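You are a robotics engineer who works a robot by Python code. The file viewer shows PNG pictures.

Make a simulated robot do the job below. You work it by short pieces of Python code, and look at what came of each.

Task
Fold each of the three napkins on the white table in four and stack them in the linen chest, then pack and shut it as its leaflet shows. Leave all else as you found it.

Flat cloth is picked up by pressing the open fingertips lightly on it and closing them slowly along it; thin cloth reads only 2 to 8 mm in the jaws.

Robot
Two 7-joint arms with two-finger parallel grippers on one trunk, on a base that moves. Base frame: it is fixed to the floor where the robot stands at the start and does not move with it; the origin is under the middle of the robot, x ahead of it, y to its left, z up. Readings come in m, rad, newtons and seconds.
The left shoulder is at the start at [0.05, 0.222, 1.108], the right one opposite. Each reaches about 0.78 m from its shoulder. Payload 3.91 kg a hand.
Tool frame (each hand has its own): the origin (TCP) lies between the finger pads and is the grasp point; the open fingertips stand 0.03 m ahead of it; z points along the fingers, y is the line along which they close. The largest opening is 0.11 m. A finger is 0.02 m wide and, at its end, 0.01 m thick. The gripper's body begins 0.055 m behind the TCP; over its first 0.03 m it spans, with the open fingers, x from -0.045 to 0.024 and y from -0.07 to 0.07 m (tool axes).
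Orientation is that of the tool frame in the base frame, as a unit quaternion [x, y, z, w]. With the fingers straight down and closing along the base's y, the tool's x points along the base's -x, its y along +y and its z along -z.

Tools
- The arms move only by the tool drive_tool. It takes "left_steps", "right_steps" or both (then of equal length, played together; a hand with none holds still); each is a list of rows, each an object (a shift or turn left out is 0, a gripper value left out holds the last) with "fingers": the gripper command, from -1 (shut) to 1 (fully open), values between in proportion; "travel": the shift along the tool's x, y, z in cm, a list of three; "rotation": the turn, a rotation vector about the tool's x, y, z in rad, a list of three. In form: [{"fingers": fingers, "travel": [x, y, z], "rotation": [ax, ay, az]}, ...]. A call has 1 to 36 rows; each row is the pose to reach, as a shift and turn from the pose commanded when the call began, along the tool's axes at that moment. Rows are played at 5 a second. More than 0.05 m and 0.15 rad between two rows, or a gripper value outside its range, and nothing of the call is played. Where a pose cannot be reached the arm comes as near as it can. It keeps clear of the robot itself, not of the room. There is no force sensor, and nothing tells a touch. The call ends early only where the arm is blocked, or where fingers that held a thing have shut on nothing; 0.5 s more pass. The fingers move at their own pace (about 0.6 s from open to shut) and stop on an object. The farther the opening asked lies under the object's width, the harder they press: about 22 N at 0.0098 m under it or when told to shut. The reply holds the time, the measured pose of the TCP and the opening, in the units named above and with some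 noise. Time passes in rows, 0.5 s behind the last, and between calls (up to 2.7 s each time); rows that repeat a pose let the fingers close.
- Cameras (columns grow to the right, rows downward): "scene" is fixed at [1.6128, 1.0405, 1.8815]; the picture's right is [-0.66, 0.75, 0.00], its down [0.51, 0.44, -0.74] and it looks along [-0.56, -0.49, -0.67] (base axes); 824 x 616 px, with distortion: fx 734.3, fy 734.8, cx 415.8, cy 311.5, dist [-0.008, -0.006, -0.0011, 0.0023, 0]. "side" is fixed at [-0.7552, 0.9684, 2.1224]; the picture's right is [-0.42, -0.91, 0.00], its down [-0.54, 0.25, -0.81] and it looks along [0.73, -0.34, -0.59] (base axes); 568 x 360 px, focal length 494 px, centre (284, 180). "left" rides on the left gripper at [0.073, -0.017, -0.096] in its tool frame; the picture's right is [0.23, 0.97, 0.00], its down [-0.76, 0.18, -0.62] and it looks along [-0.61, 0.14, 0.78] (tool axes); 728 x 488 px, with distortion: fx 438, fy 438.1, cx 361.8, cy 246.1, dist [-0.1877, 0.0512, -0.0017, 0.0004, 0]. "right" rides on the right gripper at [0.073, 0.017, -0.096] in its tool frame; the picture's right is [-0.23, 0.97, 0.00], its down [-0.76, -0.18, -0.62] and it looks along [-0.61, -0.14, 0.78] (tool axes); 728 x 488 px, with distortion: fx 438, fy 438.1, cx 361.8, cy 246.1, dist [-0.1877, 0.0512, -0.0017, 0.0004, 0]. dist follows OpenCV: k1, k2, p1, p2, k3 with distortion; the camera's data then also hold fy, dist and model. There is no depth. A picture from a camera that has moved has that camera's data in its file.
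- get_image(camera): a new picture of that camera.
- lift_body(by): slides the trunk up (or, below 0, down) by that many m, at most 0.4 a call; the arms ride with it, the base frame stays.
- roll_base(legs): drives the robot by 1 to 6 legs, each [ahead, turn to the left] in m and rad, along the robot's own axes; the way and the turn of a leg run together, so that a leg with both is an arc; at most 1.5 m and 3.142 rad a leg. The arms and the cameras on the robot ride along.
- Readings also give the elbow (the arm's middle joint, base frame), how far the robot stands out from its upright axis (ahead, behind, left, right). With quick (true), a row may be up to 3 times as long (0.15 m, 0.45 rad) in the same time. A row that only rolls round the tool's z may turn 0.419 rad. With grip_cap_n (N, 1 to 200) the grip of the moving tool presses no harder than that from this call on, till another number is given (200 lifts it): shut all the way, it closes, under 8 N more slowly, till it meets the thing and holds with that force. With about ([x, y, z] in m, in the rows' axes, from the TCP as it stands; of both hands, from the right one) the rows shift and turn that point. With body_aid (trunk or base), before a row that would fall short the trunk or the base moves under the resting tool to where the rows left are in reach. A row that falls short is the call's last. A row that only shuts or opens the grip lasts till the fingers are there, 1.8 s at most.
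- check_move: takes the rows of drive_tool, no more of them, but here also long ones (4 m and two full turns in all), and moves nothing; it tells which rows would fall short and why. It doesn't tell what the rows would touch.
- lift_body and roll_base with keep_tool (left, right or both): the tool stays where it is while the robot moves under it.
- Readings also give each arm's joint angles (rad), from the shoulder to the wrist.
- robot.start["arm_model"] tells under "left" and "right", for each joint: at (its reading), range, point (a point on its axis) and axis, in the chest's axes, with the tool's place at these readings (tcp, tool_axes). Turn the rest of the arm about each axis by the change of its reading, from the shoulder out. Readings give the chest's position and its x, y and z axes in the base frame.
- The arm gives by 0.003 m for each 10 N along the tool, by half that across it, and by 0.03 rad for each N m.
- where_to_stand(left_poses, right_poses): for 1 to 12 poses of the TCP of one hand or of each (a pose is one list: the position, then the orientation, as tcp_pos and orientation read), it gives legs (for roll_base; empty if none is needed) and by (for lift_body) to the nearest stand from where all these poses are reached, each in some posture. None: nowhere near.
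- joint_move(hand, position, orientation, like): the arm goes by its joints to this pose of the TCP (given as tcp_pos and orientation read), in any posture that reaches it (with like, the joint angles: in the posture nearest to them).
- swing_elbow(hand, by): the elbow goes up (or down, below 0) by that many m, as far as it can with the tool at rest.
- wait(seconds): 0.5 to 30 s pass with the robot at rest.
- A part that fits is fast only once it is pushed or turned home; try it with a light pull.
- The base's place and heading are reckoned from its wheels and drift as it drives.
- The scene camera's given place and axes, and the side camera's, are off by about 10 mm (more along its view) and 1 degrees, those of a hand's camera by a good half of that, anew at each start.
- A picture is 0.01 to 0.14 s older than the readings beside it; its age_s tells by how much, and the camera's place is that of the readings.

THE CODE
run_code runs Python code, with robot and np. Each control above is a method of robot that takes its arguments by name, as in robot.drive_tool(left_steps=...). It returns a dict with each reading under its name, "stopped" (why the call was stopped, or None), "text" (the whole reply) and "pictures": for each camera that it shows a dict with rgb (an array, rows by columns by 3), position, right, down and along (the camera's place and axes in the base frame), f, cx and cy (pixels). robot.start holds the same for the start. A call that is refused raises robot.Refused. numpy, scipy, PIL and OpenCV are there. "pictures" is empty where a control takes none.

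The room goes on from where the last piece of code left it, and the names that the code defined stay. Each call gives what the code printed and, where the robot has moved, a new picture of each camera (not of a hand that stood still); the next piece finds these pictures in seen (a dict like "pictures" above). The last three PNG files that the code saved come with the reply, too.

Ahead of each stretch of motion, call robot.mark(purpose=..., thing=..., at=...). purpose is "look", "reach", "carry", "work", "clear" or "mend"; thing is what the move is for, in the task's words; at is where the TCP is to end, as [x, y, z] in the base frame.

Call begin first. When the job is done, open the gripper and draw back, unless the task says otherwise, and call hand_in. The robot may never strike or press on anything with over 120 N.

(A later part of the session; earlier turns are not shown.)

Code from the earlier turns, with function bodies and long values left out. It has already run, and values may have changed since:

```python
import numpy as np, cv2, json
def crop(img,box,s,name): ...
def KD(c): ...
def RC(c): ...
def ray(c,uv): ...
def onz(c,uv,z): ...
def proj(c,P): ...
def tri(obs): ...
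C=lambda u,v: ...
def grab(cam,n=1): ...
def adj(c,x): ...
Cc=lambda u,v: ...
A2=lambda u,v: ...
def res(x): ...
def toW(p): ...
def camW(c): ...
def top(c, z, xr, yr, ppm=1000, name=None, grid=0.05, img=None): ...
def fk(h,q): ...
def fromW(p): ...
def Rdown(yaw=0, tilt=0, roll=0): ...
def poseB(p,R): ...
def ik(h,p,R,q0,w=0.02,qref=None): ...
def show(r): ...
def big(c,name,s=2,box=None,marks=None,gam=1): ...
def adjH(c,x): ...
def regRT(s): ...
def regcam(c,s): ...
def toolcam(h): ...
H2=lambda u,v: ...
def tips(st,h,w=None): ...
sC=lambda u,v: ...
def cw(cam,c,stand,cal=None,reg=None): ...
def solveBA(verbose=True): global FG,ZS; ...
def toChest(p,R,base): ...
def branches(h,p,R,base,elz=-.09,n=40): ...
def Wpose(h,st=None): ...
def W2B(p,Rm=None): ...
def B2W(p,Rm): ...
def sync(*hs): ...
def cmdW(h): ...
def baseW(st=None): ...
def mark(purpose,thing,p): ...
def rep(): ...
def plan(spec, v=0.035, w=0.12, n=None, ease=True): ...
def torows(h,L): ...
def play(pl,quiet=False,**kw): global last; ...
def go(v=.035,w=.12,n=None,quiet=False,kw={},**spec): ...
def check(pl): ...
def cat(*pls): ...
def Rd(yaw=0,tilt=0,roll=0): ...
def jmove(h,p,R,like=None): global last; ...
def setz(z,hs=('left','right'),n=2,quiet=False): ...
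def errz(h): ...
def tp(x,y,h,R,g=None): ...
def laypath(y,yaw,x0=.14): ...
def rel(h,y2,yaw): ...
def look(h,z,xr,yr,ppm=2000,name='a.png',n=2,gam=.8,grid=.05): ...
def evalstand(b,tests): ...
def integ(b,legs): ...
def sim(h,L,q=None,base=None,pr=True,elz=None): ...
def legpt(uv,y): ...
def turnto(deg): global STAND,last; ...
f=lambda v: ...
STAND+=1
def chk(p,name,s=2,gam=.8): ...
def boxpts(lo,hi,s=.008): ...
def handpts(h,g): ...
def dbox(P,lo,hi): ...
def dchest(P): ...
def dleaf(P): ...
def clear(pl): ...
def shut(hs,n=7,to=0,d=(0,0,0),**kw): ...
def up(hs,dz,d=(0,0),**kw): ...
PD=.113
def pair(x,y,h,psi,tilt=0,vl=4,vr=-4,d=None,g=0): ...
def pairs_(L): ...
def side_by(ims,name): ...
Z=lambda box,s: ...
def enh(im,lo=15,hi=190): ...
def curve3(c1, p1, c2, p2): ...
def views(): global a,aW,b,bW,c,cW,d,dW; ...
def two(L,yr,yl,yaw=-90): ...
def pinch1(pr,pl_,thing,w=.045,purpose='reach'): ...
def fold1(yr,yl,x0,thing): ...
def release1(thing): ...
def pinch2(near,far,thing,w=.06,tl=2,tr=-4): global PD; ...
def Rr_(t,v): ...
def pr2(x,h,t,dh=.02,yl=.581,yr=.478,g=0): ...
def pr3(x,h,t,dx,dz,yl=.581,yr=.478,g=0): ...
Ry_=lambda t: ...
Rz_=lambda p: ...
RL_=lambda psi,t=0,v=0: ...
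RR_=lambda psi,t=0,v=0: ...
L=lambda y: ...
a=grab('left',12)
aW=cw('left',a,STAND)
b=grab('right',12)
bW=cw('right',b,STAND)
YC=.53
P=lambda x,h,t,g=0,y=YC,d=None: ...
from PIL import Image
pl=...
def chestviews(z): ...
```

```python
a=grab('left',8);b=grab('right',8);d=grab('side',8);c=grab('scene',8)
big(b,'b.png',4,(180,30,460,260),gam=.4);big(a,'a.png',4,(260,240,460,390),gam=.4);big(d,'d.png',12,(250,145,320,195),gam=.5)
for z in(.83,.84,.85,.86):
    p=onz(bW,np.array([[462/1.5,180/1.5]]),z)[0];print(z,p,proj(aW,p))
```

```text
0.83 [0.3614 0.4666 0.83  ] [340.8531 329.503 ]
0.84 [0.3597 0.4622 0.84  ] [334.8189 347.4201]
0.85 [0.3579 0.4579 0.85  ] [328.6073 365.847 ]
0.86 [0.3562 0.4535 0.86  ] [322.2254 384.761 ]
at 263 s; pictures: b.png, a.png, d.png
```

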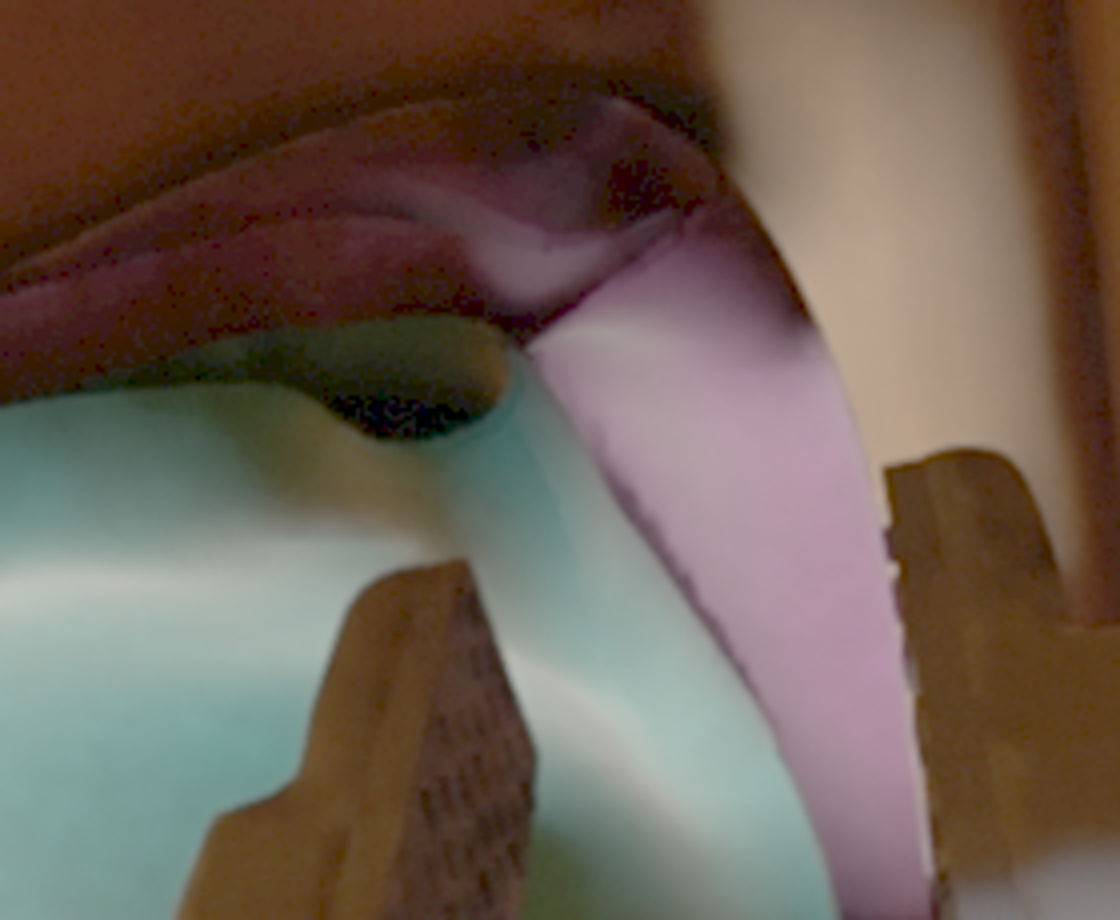

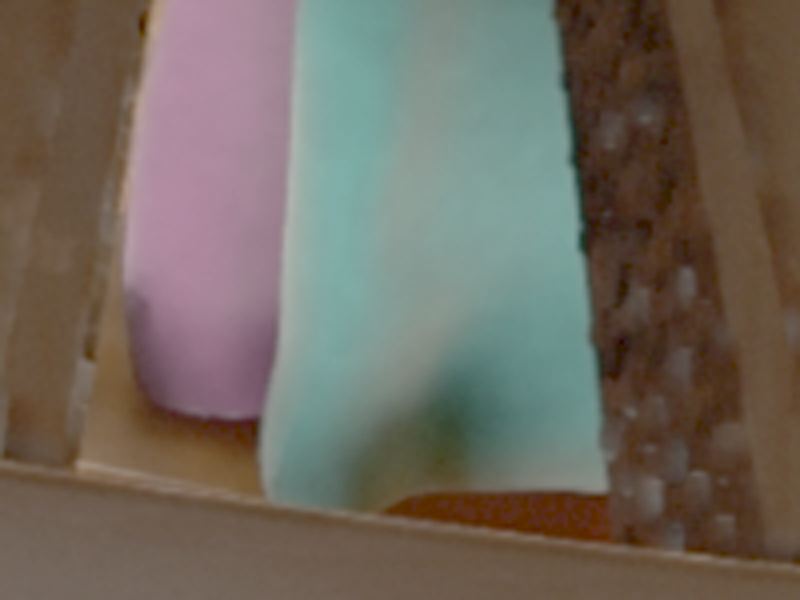

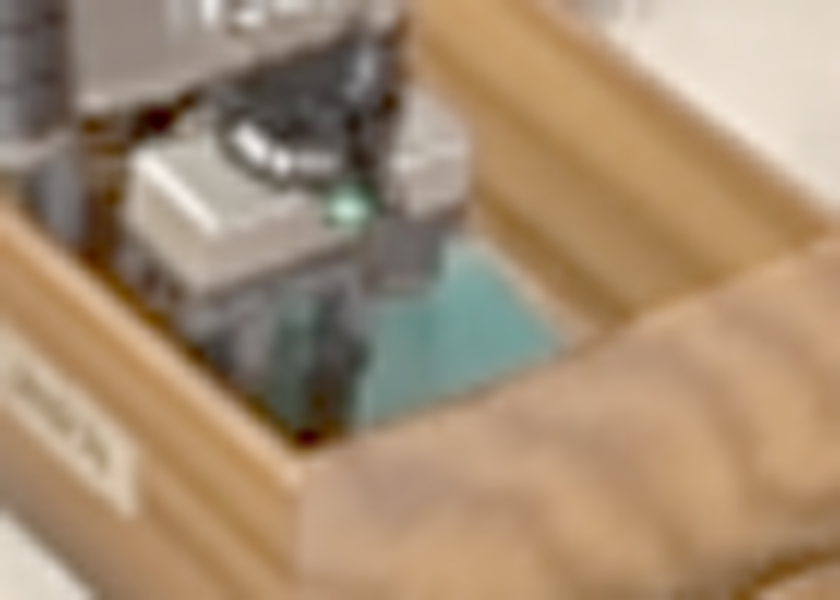

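```python
spec=dict(left=[tp(.355,.605,.13,RL_(-90,0,3),.035),tp(.35,.67,.185,RL_(-85,2,0),.04),tp(.335,.77,.20,RL_(-65,3,0),.05),tp(.33,.84,.20,RL_(-50,4,0),.05)],
 right=[tp(.362,.471,.07,RR_(-90,-3,-2),.03),tp(.381,.47,.063,RR_(-90,-2,6),.026),tp(.383,.473,.035,RR_(-90,-2,12),.026),tp(.383,.474,.0165,RR_(-90,-2,13),.026)])
pl=plan(spec,v=[.025,.03,.03,.02]);check(pl);clear(pl)
```

```text
14 every row is in reach
{'hh': (0.0353, 0), 'ch': (0.0128, 13), 'leaf': (0.1707, 13), 'zmin': (0.8134, 13)}
at 263 s; pictures: scene, side
```

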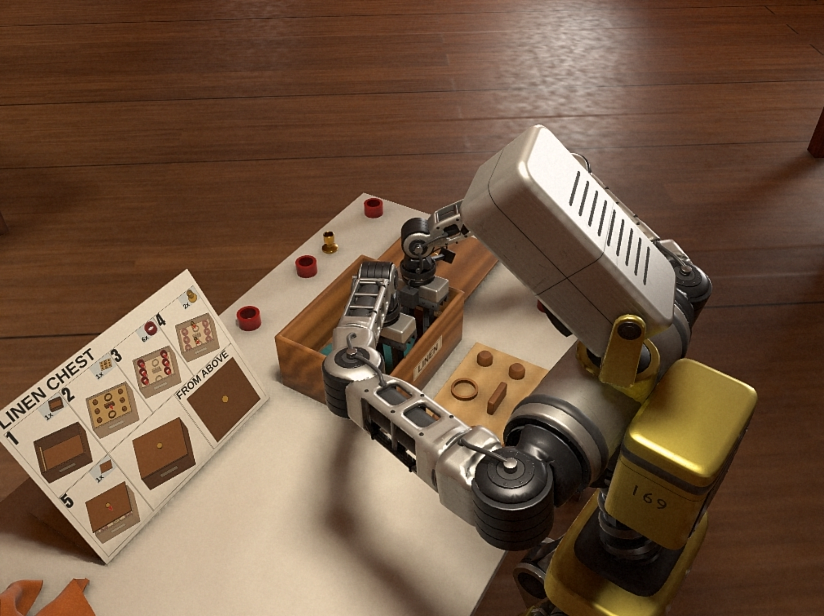

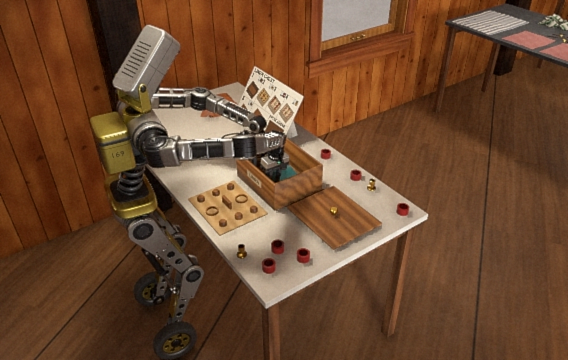

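```python
spec['right'][-1]=tp(.383,.474,.0185,RR_(-90,-2,13),.026)
pl=plan(spec,v=[.025,.03,.03,.02])
mark('work','teal napkin',pl['right'][-1][0]);play(pl)
views();big(b,'b.png',1.5,gam=.5);big(c,'c.png',5,(260,240,480,440),gam=.6)
```

```text
left p [0.3278 0.8406 1.0298] err mm [-0.1  0.6 -0.1] rot [0.001 0.002 0.003] open 0.0507 q [ 1.7   0.76 -1.61  1.87  1.61 -1.57  0.36] el [0.2  1.11 1.21]
right p [0.384  0.4809 0.8483] err mm [-0.   0.1  0.6] rot [ 0.004 -0.003  0.004] open 0.0266 q [ 1.58  0.3  -2.17  1.11 -1.45  1.21  2.24] el [0.17 0.4  1.17]
base [-0.1278  0.7327  1.1798 -0.1368] stopped None {"left joints allow a turn about the tool's z of": [3.316, -2.618], "right joints allow a turn about the tool's z of": [0.698, -5.236]}
at 266 s; pictures: scene, right, left, side, b.png, c.png
```

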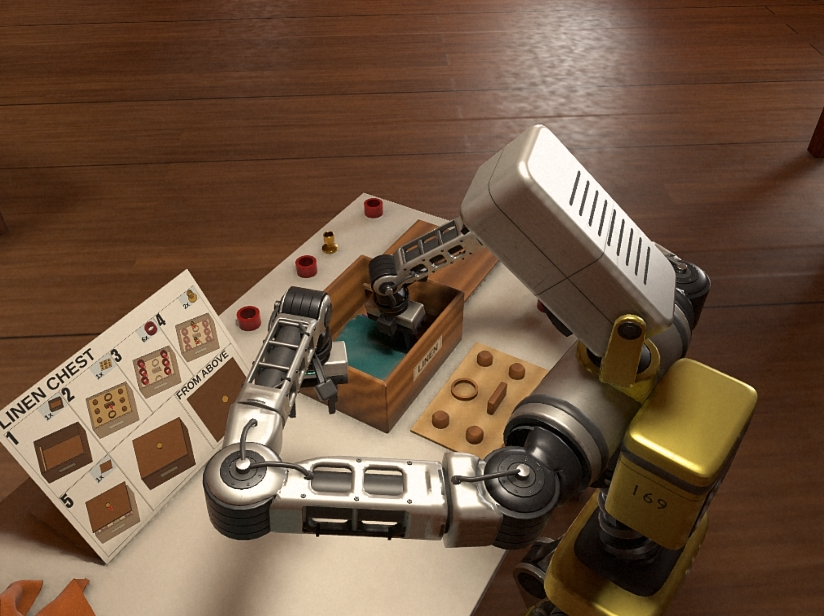

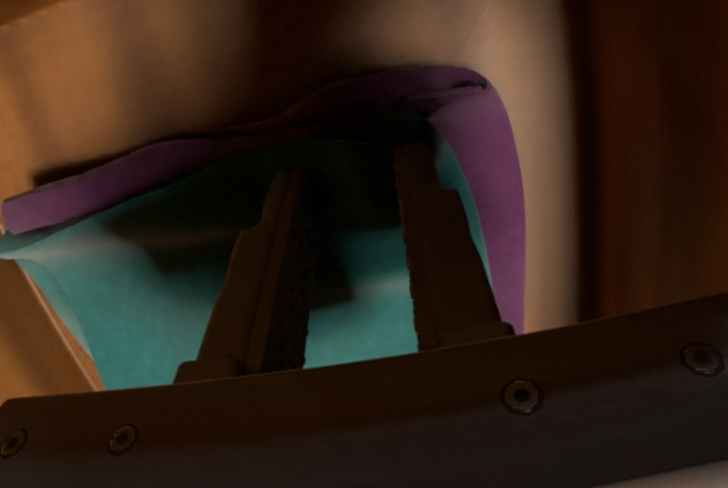

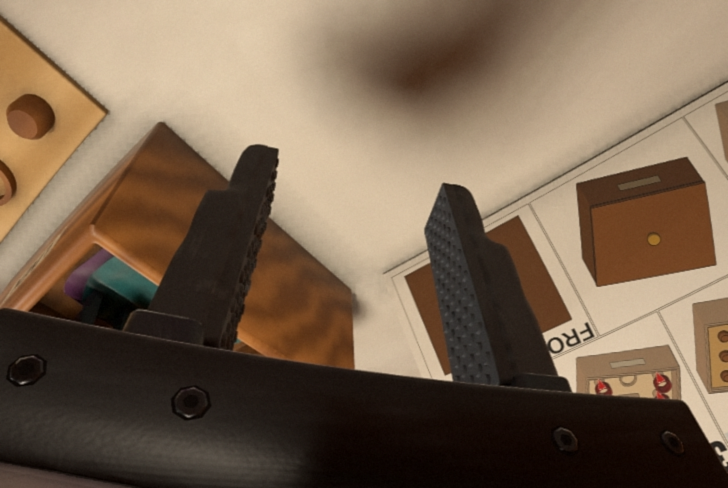

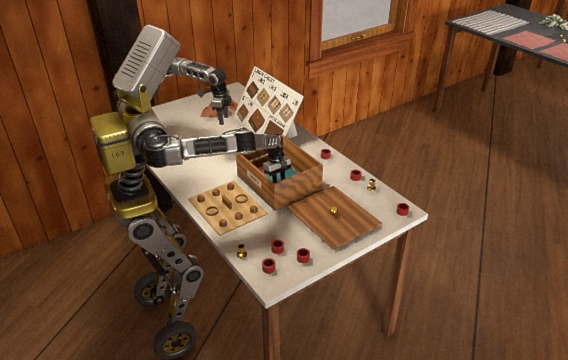

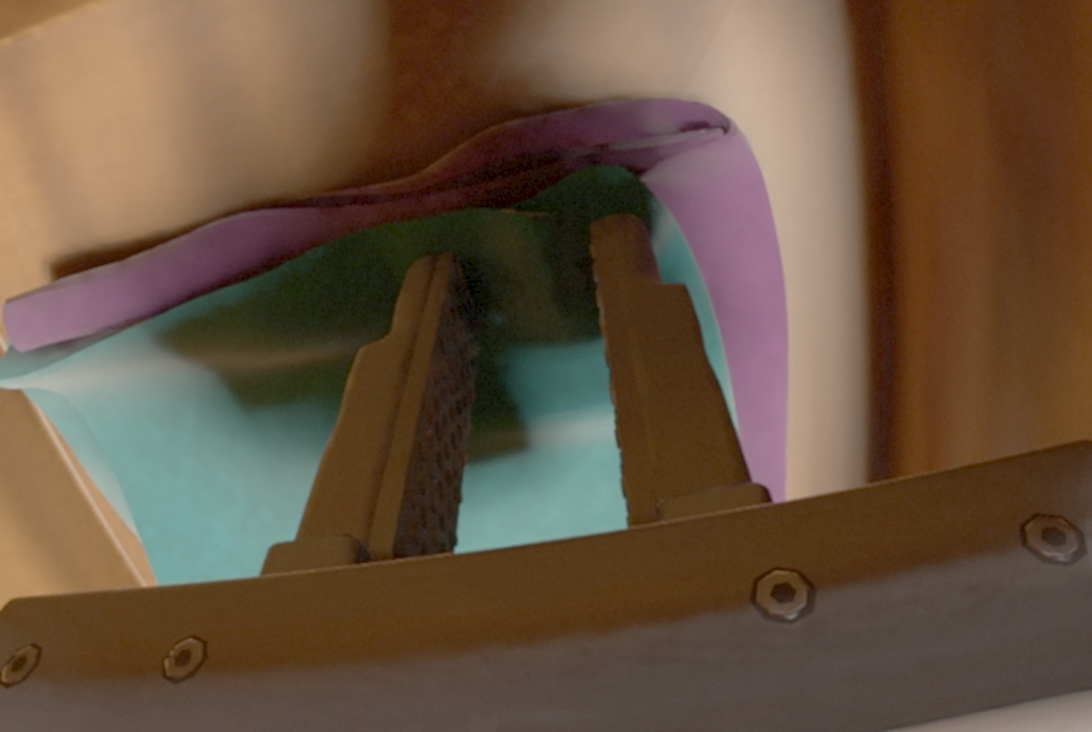

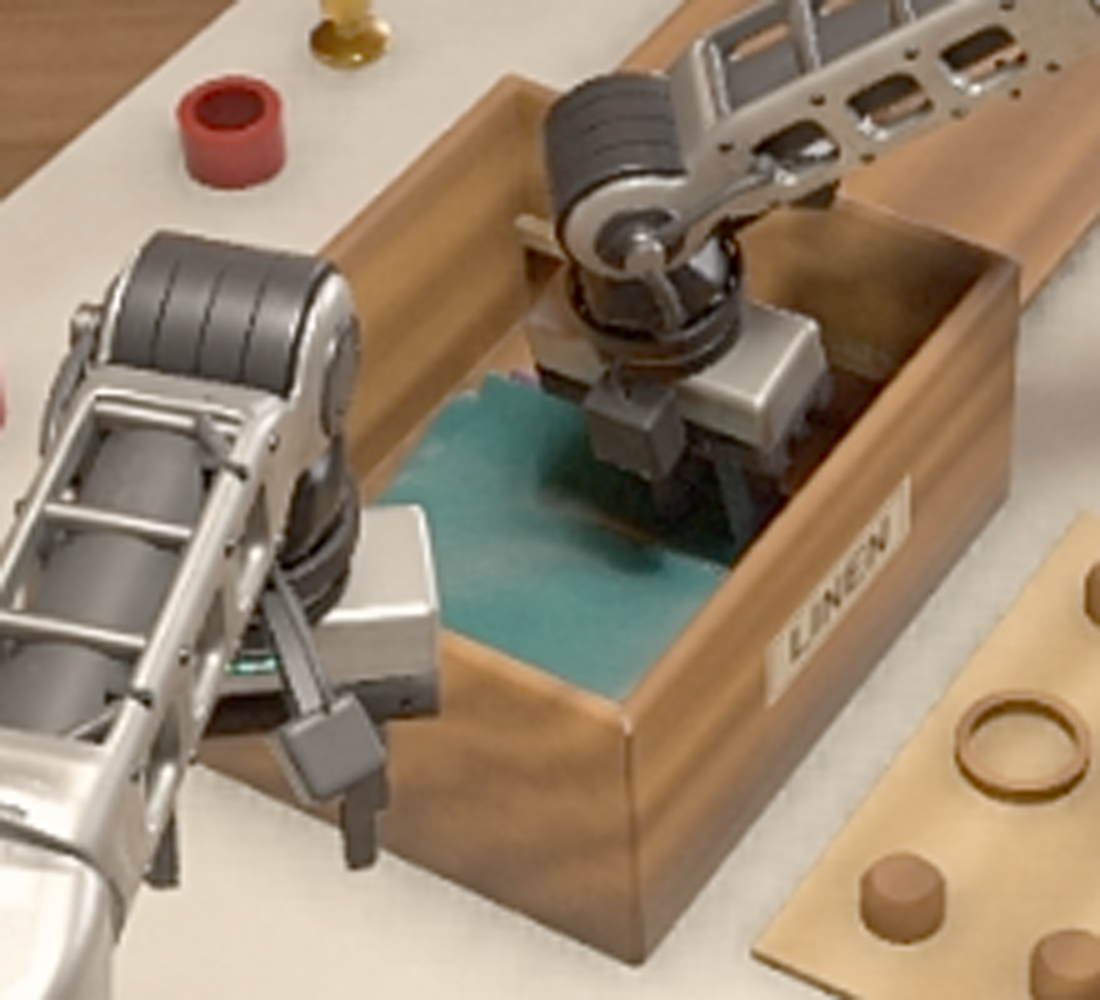

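```python
spec=dict(left=[tp(.333,.92,.20,RL_(-33,4,0),.055),tp(.36,1.08,.185,RL_(-5,3,0),.07),tp(.40,1.22,.16,RL_(18,2,0),.08)],
 right=[tp(.386,.478,.065,RR_(-90,-1,9),.026),tp(.385,.50,.15,RR_(-85,0,2),.035),tp(.35,.53,.19,RR_(-50,0,0),.045)])
pl=plan(spec,v=[.03,.035,.035]);check(pl);clear(pl)
mark('reach','orange napkin',pl['left'][-1][0]);play(pl)
views();big(a,'a.png',1.5,gam=.7);big(c,'c.png',5,(260,240,480,440),gam=.6);big(b,'b.png',1.5,gam=.55)
```

```text
14 every row is in reach
{'hh': (0.2108, 0), 'ch': (0.0161, 0), 'leaf': (0.1718, 0), 'zmin': (0.8238, 0)}
left p [0.3978 1.2205 0.9896] err mm [-1.2  0.5 -0.4] rot [-0.004  0.001  0.001] open 0.0799 q [ 1.63  1.23 -1.66  1.11  1.61 -1.52  0.32] el [0.1  1.2  1.18]
right p [0.3504 0.53   1.0204] err mm [ 0.4 -0.   0.4] rot [-0.003 -0.003  0.005] open 0.0444 q [ 1.87  0.51 -1.92  1.48 -1.29  1.4   1.64] el [0.13 0.34 1.25]
base [-0.1279  0.7327  1.1801 -0.1368] stopped None {"left joints allow a turn about the tool's z of": [3.316, -2.618], "right joints allow a turn about the tool's z of": [1.396, -4.538]}
at 269 s; pictures: scene, right, left, side, a.png, c.png, b.png
```

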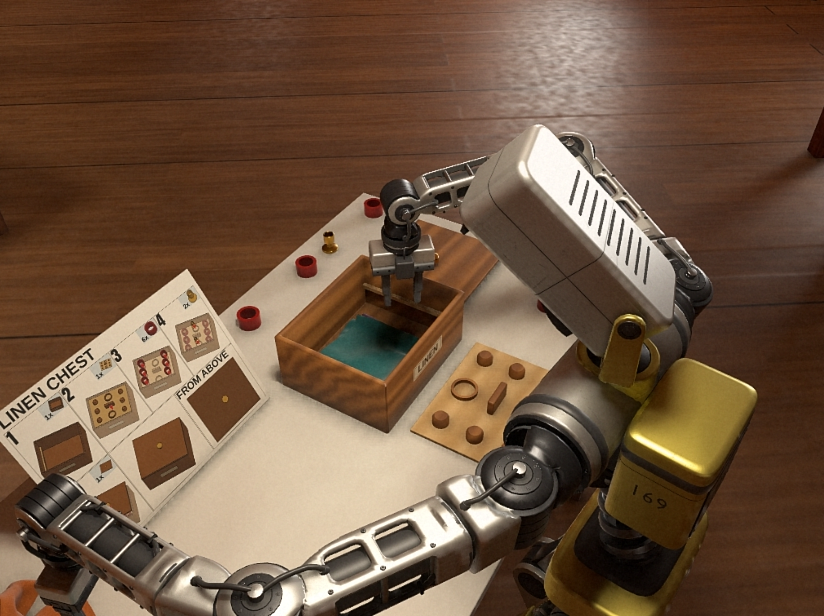

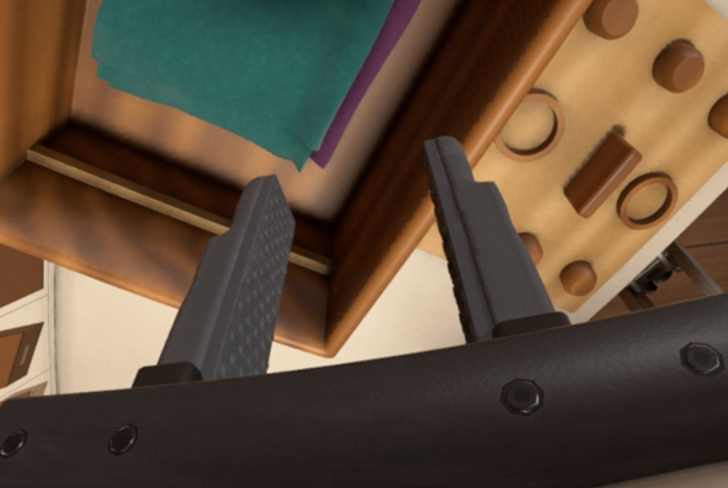

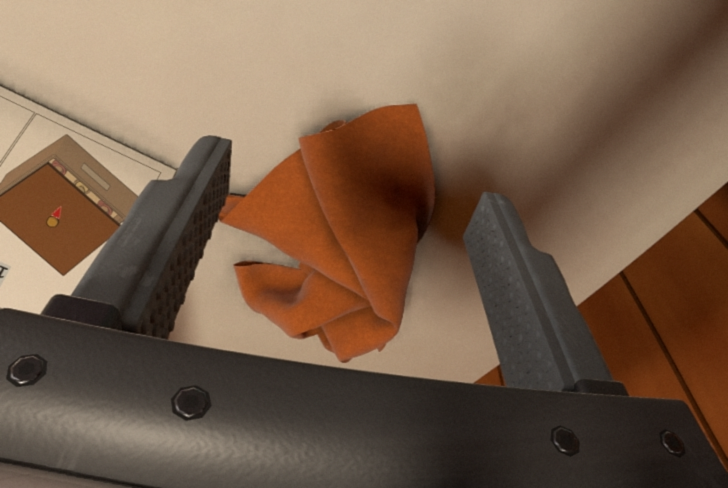

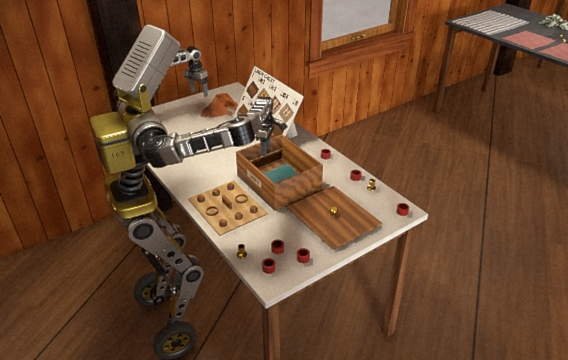

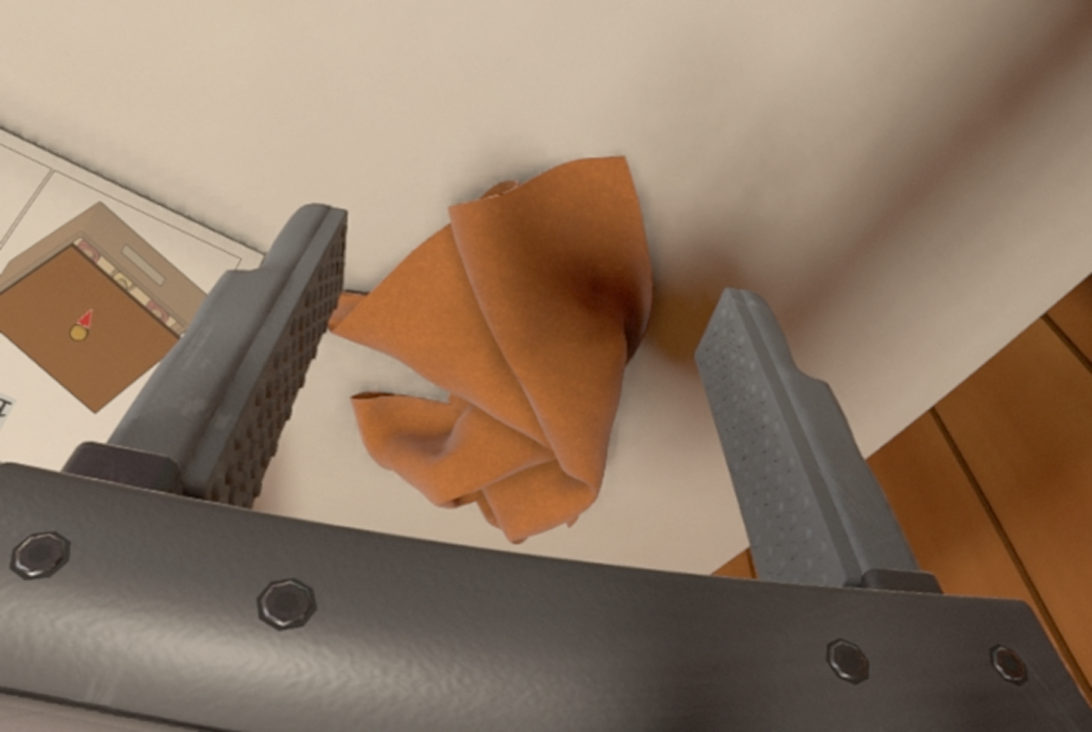

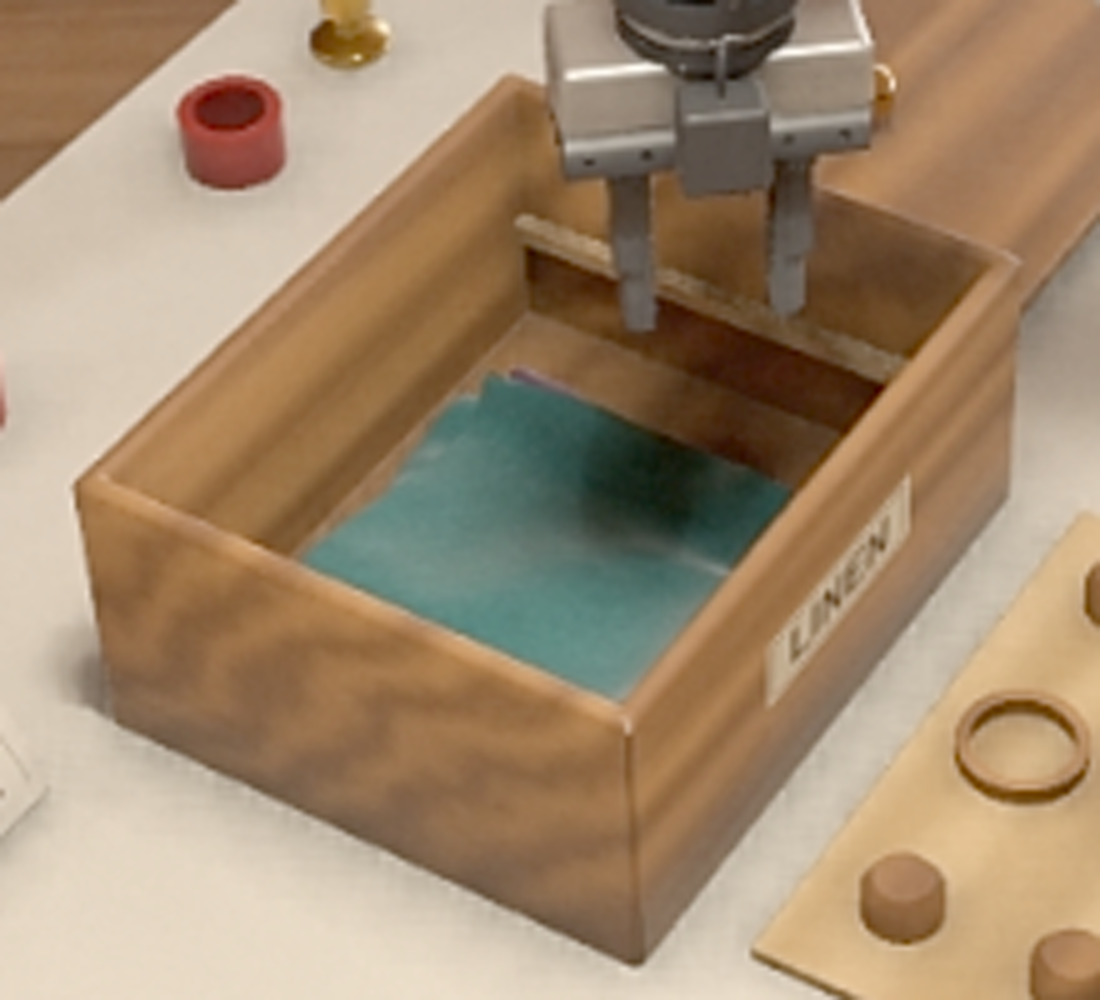

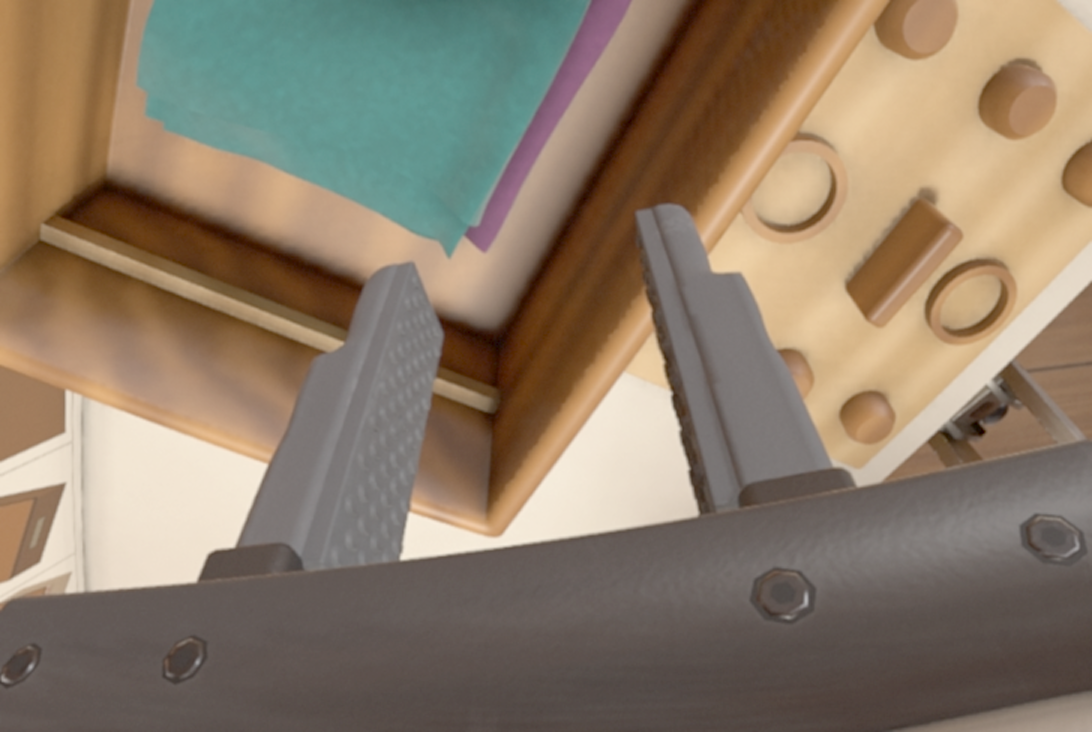

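```python
a=grab('left',10);aW=cw('left',a,STAND);d=grab('side',10);dW=cw('side',d,None)
big(a,'a.png',4.5,(205,85,455,375),gam=.6);big(d,'d.png',16,(190,85,250,125),gam=.7)
top(aW,.803,(.36,.75),(1.13,1.48),2400,'b.png',.025,img=(255*(a['rgb']/255.)**.7).astype(np.uint8))
print(onz(aW,np.array([[416,104]]),.801))
```

```text
[[0.4103 1.2684 0.801 ]]
at 269 s; pictures: a.png, d.png, b.png
```

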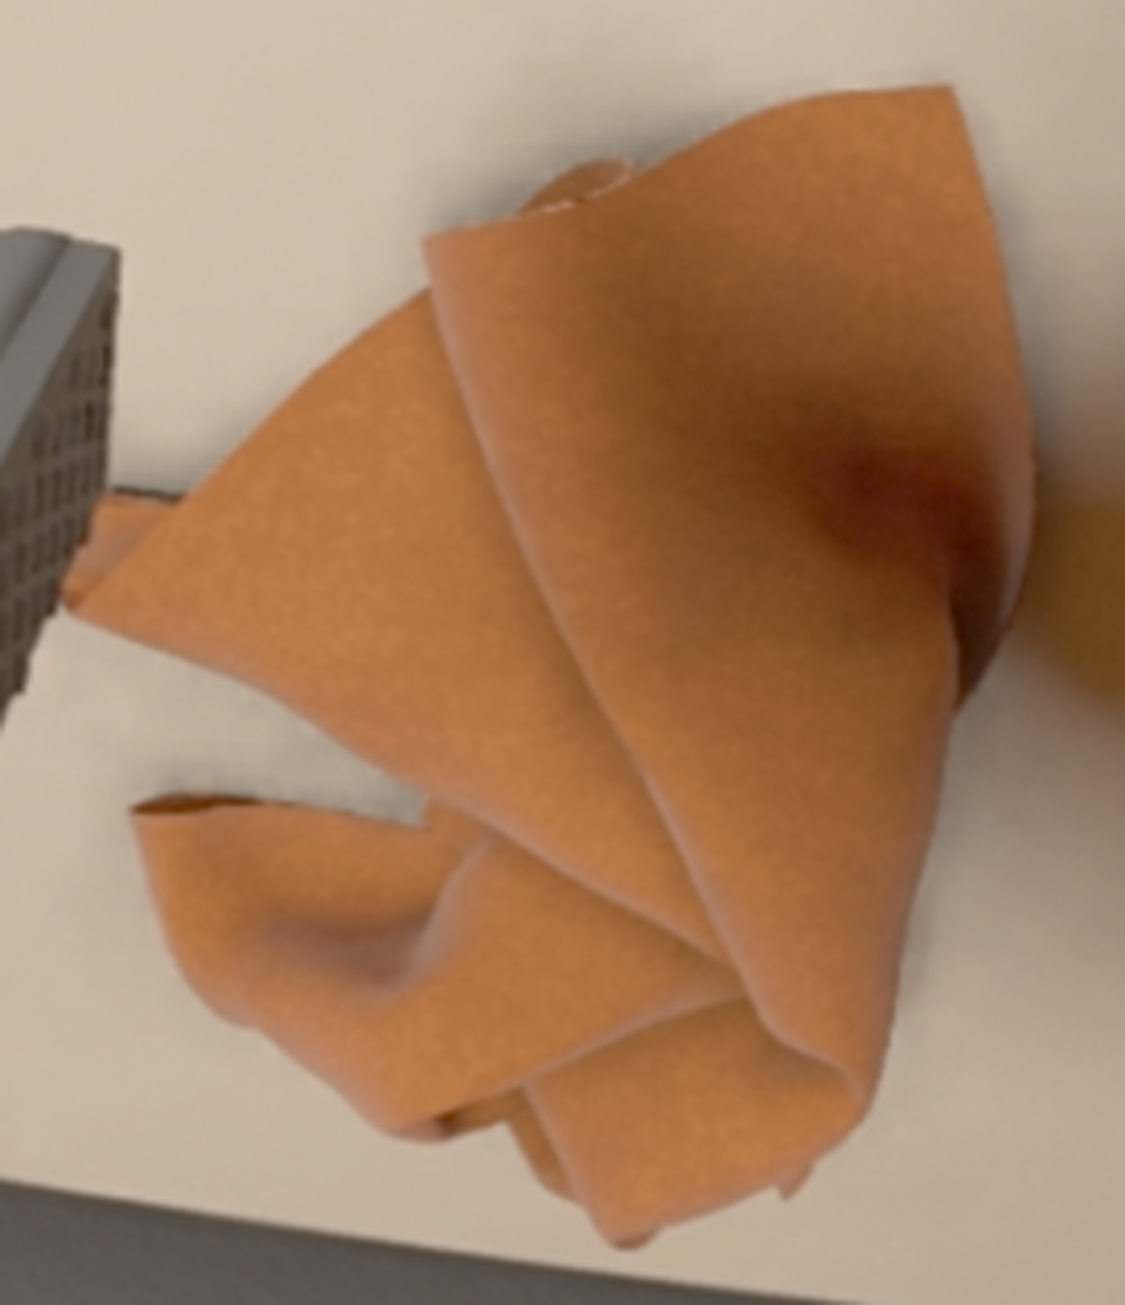

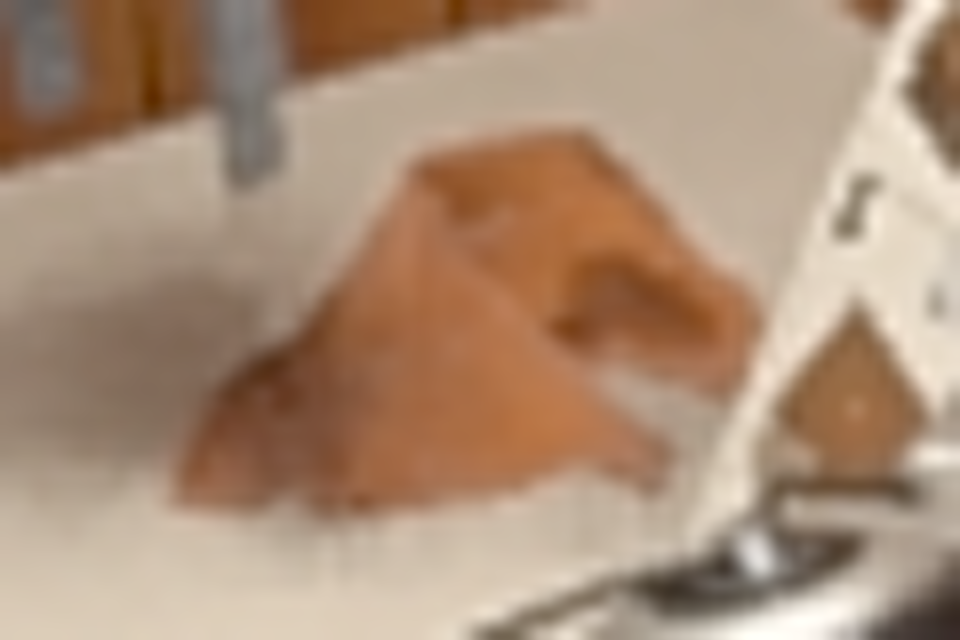

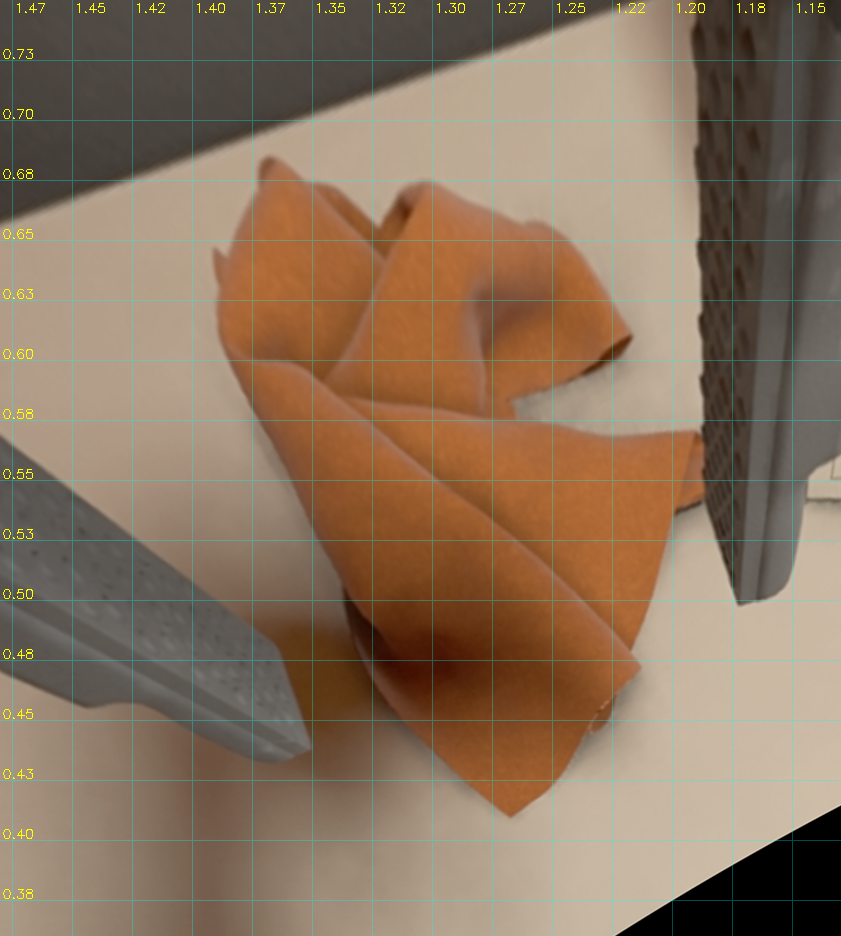

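```python
Rg=Rd(3,11)
pl=plan(dict(left=[tp(.42,1.258,.075,Rd(8,9),.078),tp(.429,1.269,.025,Rg,.075),tp(.431,1.269,.0015,Rg,.075)]),v=[.03,.025,.012]);check(pl);clear(pl)
mark('reach','orange napkin',pl['left'][-1][0]);play(pl)
a=grab('left',4);big(a,'a.png',1.5,gam=.6)
```

```text
9 every row is in reach
{'hh': (0.5428, 0), 'ch': (0.4794, 0), 'leaf': (0.0919, 8), 'zmin': (0.7991, 8)}
left p [0.4241 1.2695 0.8314] err mm [-1.2  0.5  0.5] rot [ 0.004 -0.     0.004] open 0.0759 q [ 1.18  1.05 -1.59  0.66  1.8  -1.02 -0.26] el [0.13 1.17 1.12]
right p [0.3505 0.5302 1.0202] err mm [0.5 0.2 0.2] rot [-0.002 -0.     0.002] open 0.0444 q [ 1.87  0.5  -1.92  1.48 -1.29  1.4   1.64] el [0.13 0.34 1.25]
base [-0.1279  0.7327  1.1801 -0.1368] stopped None {"left joints allow a turn about the tool's z of": [2.618, -3.316]}
at 271 s; pictures: scene, left, side, a.png
```

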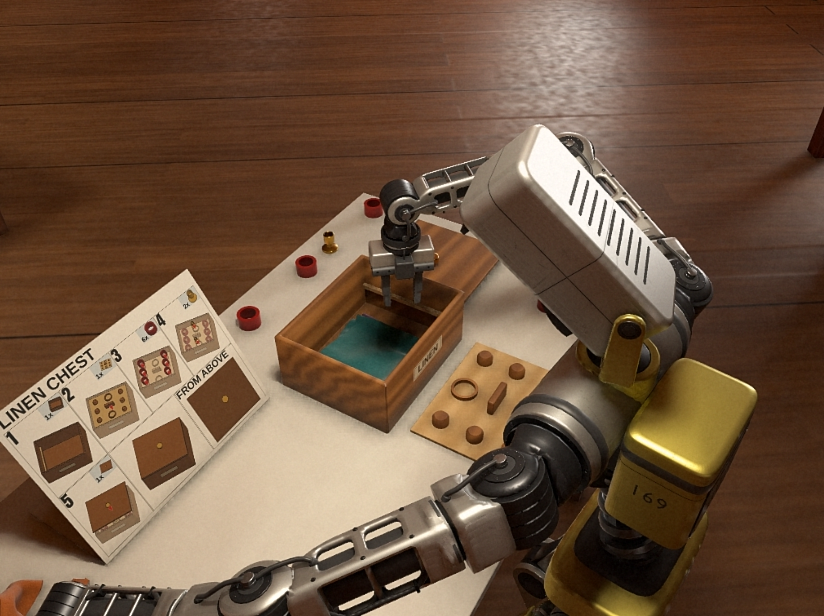

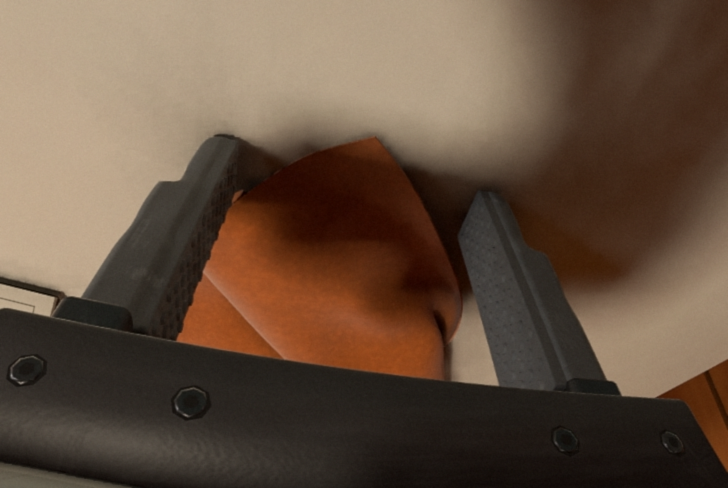

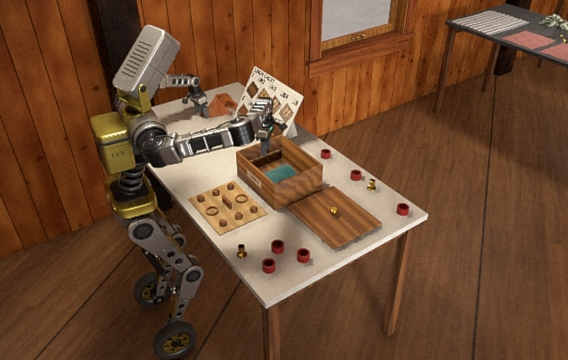

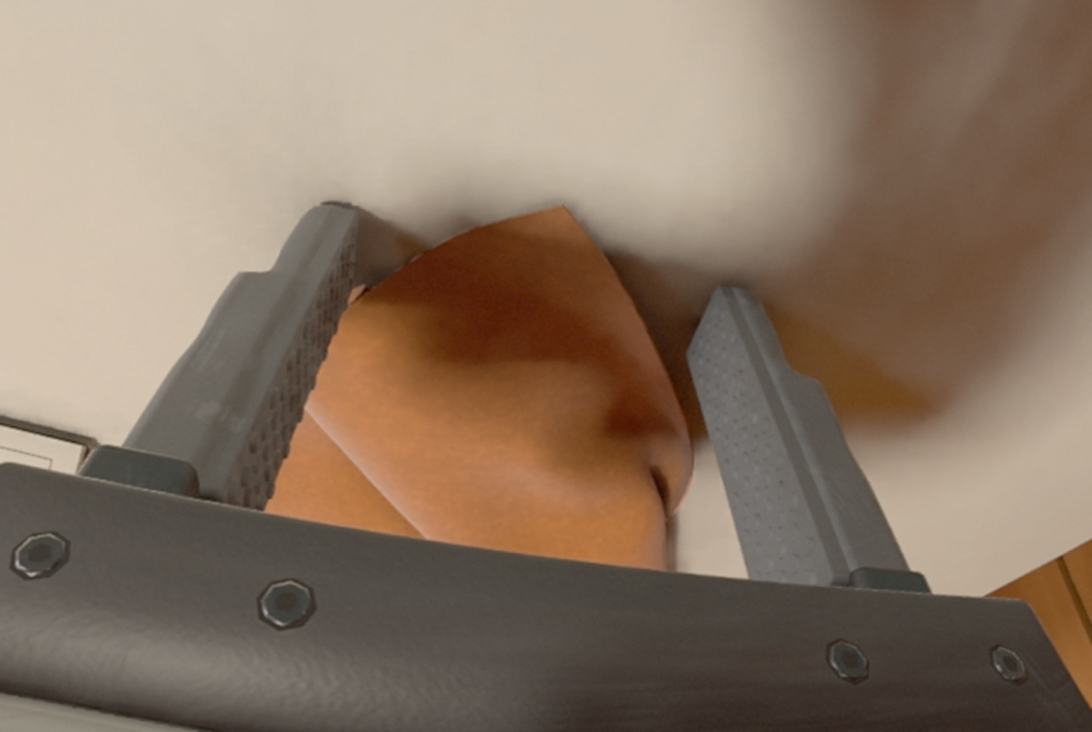

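```python
aW2=cw('left',a,STAND);print(tri([(aW,np.array([416,104])),(aW2,np.array([565,206])/1.5)]))
mark('work','orange napkin',cmdW('left')[0]);shut(['left'],6,d=(.001,.0075,0))
a=grab('left',4);big(a,'a.png',1.5,gam=.6)
```

```text
(array([0.4115, 1.27  , 0.7971]), [0.0004, 0.0004])
left p [0.4252 1.277  0.8314] err mm [-1.1  0.5  0.5] rot [-0.001 -0.001  0.003] open 0.0026 q [ 1.18  1.03 -1.57  0.59  1.82 -1.03 -0.31] el [0.14 1.17 1.12]
right p [0.3505 0.5302 1.0202] err mm [0.5 0.2 0.2] rot [-0.002 -0.     0.002] open 0.0444 q [ 1.87  0.5  -1.92  1.48 -1.29  1.4   1.64] el [0.13 0.34 1.25]
base [-0.1279  0.7326  1.1801 -0.1368] stopped None {"left joints allow a turn about the tool's z of": [2.618, -3.316]}
at 273 s; pictures: scene, left, side, a.png
```

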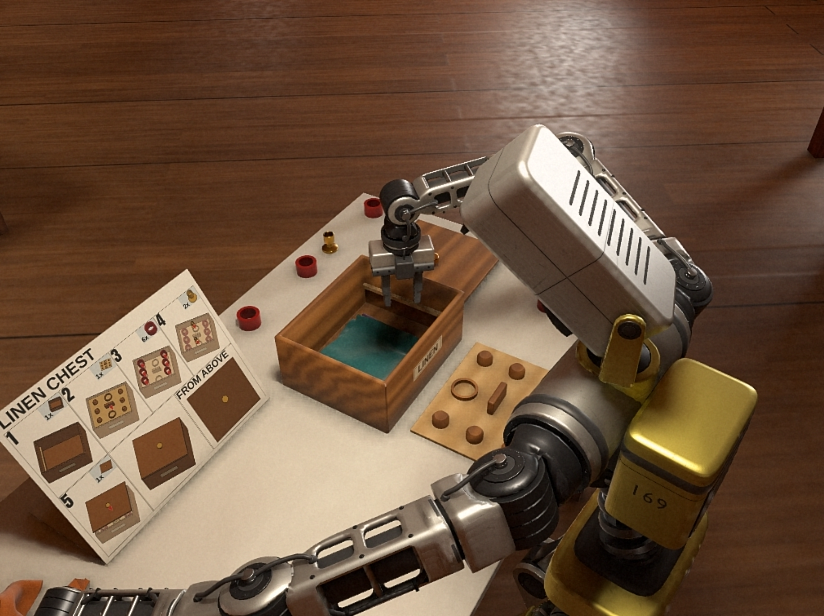

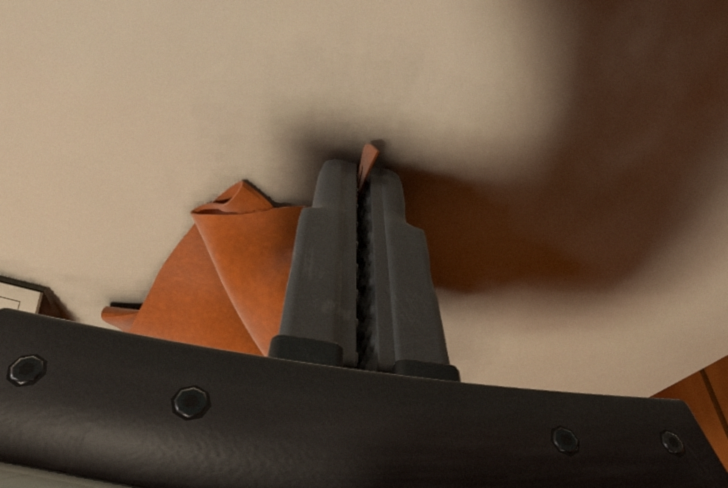

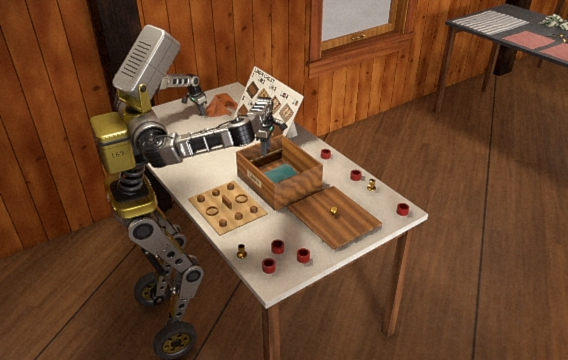

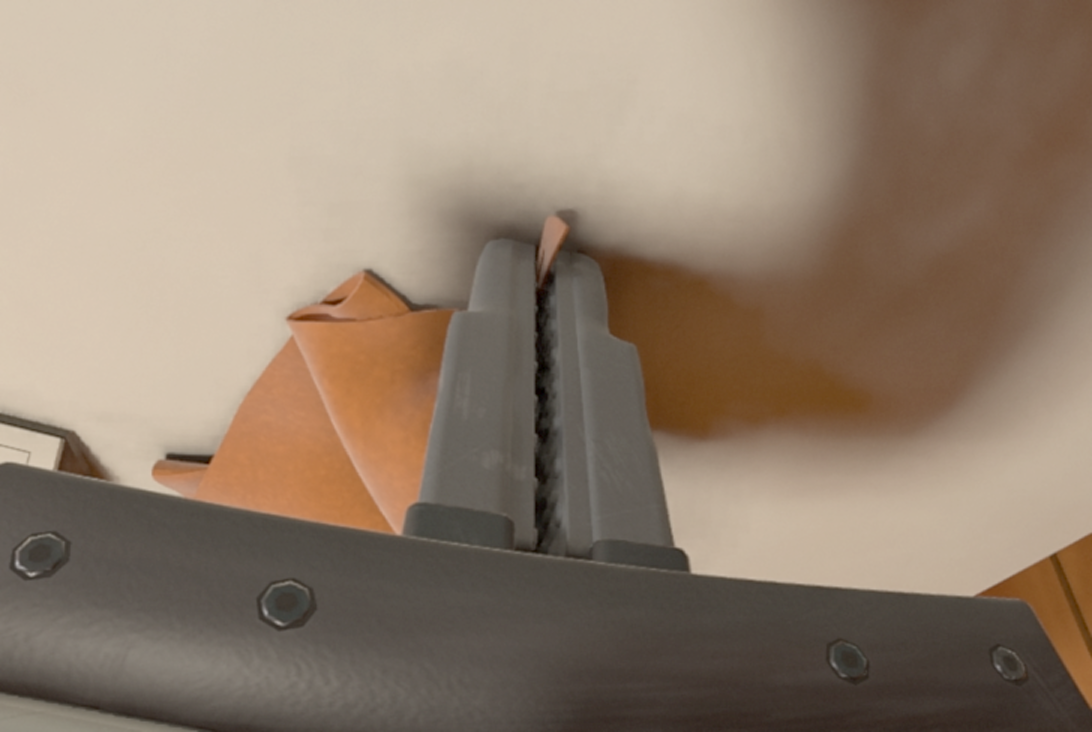

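```python
pl=plan(dict(left=[tp(.42,1.28,.06,Rd(0,11),0),tp(.385,1.275,.22,Rd(-20,14)),tp(.34,1.20,.40,Rd(-55,25)),tp(.30,1.04,.48,Rd(-85,35))]),v=[.02,.035,.035,.03]);check(pl);clear(pl)
```

```text
21 every row is in reach
{'hh': (0.4372, 20), 'ch': (0.4865, 20), 'leaf': (0.1173, 0), 'zmin': (0.8068, 0)}
at 273 s; pictures: scene, side
```

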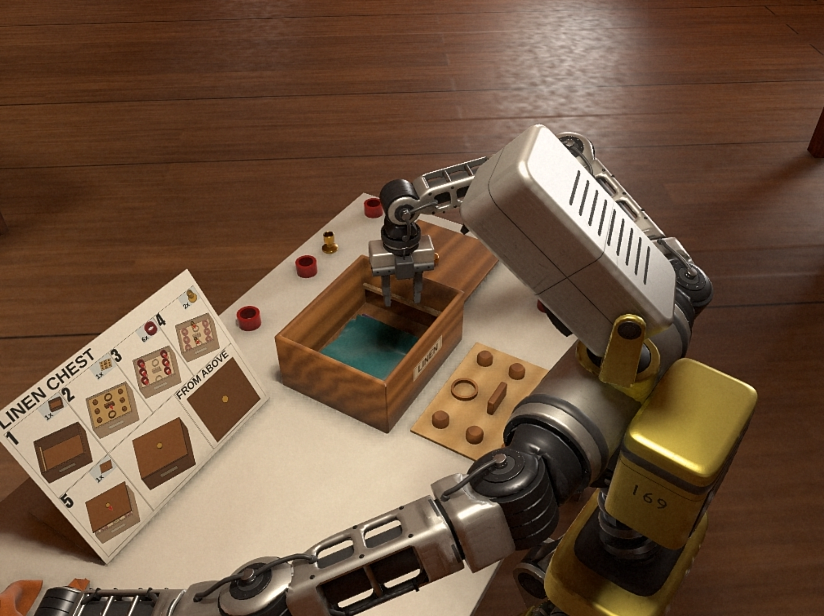

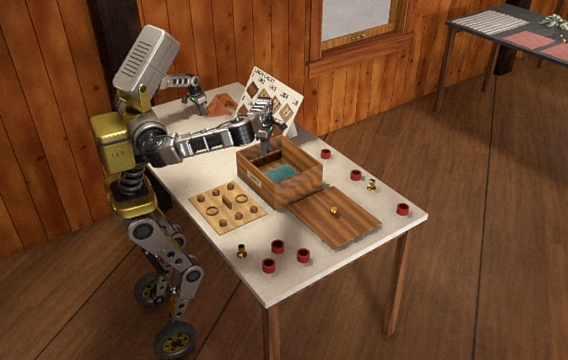

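```python
mark('carry','orange napkin',pl['left'][-1][0]);play(pl)
views();big(a,'a.png',1.5,gam=.7);big(c,'c.png',3,(130,300,430,616),gam=.7);big(d,'d.png',8,(150,30,290,170),gam=.7)
```

```text
left p [0.282  1.0401 1.3051] err mm [-0.8  0.1  0.5] rot [0.004 0.002 0.003] open 0.0026 q [ 2.17  1.25 -1.17  1.92  1.64 -1.99 -0.71] el [0.07 1.21 1.25]
right p [0.3505 0.5303 1.0202] err mm [0.5 0.3 0.2] rot [-0.002 -0.     0.002] open 0.0444 q [ 1.87  0.5  -1.92  1.48 -1.29  1.4   1.64] el [0.13 0.34 1.25]
base [-0.1279  0.7327  1.1801 -0.1368] stopped None {"left joints allow a turn about the tool's z of": [2.269, -3.665]}
at 280 s; pictures: scene, left, side, a.png, c.png, d.png
```

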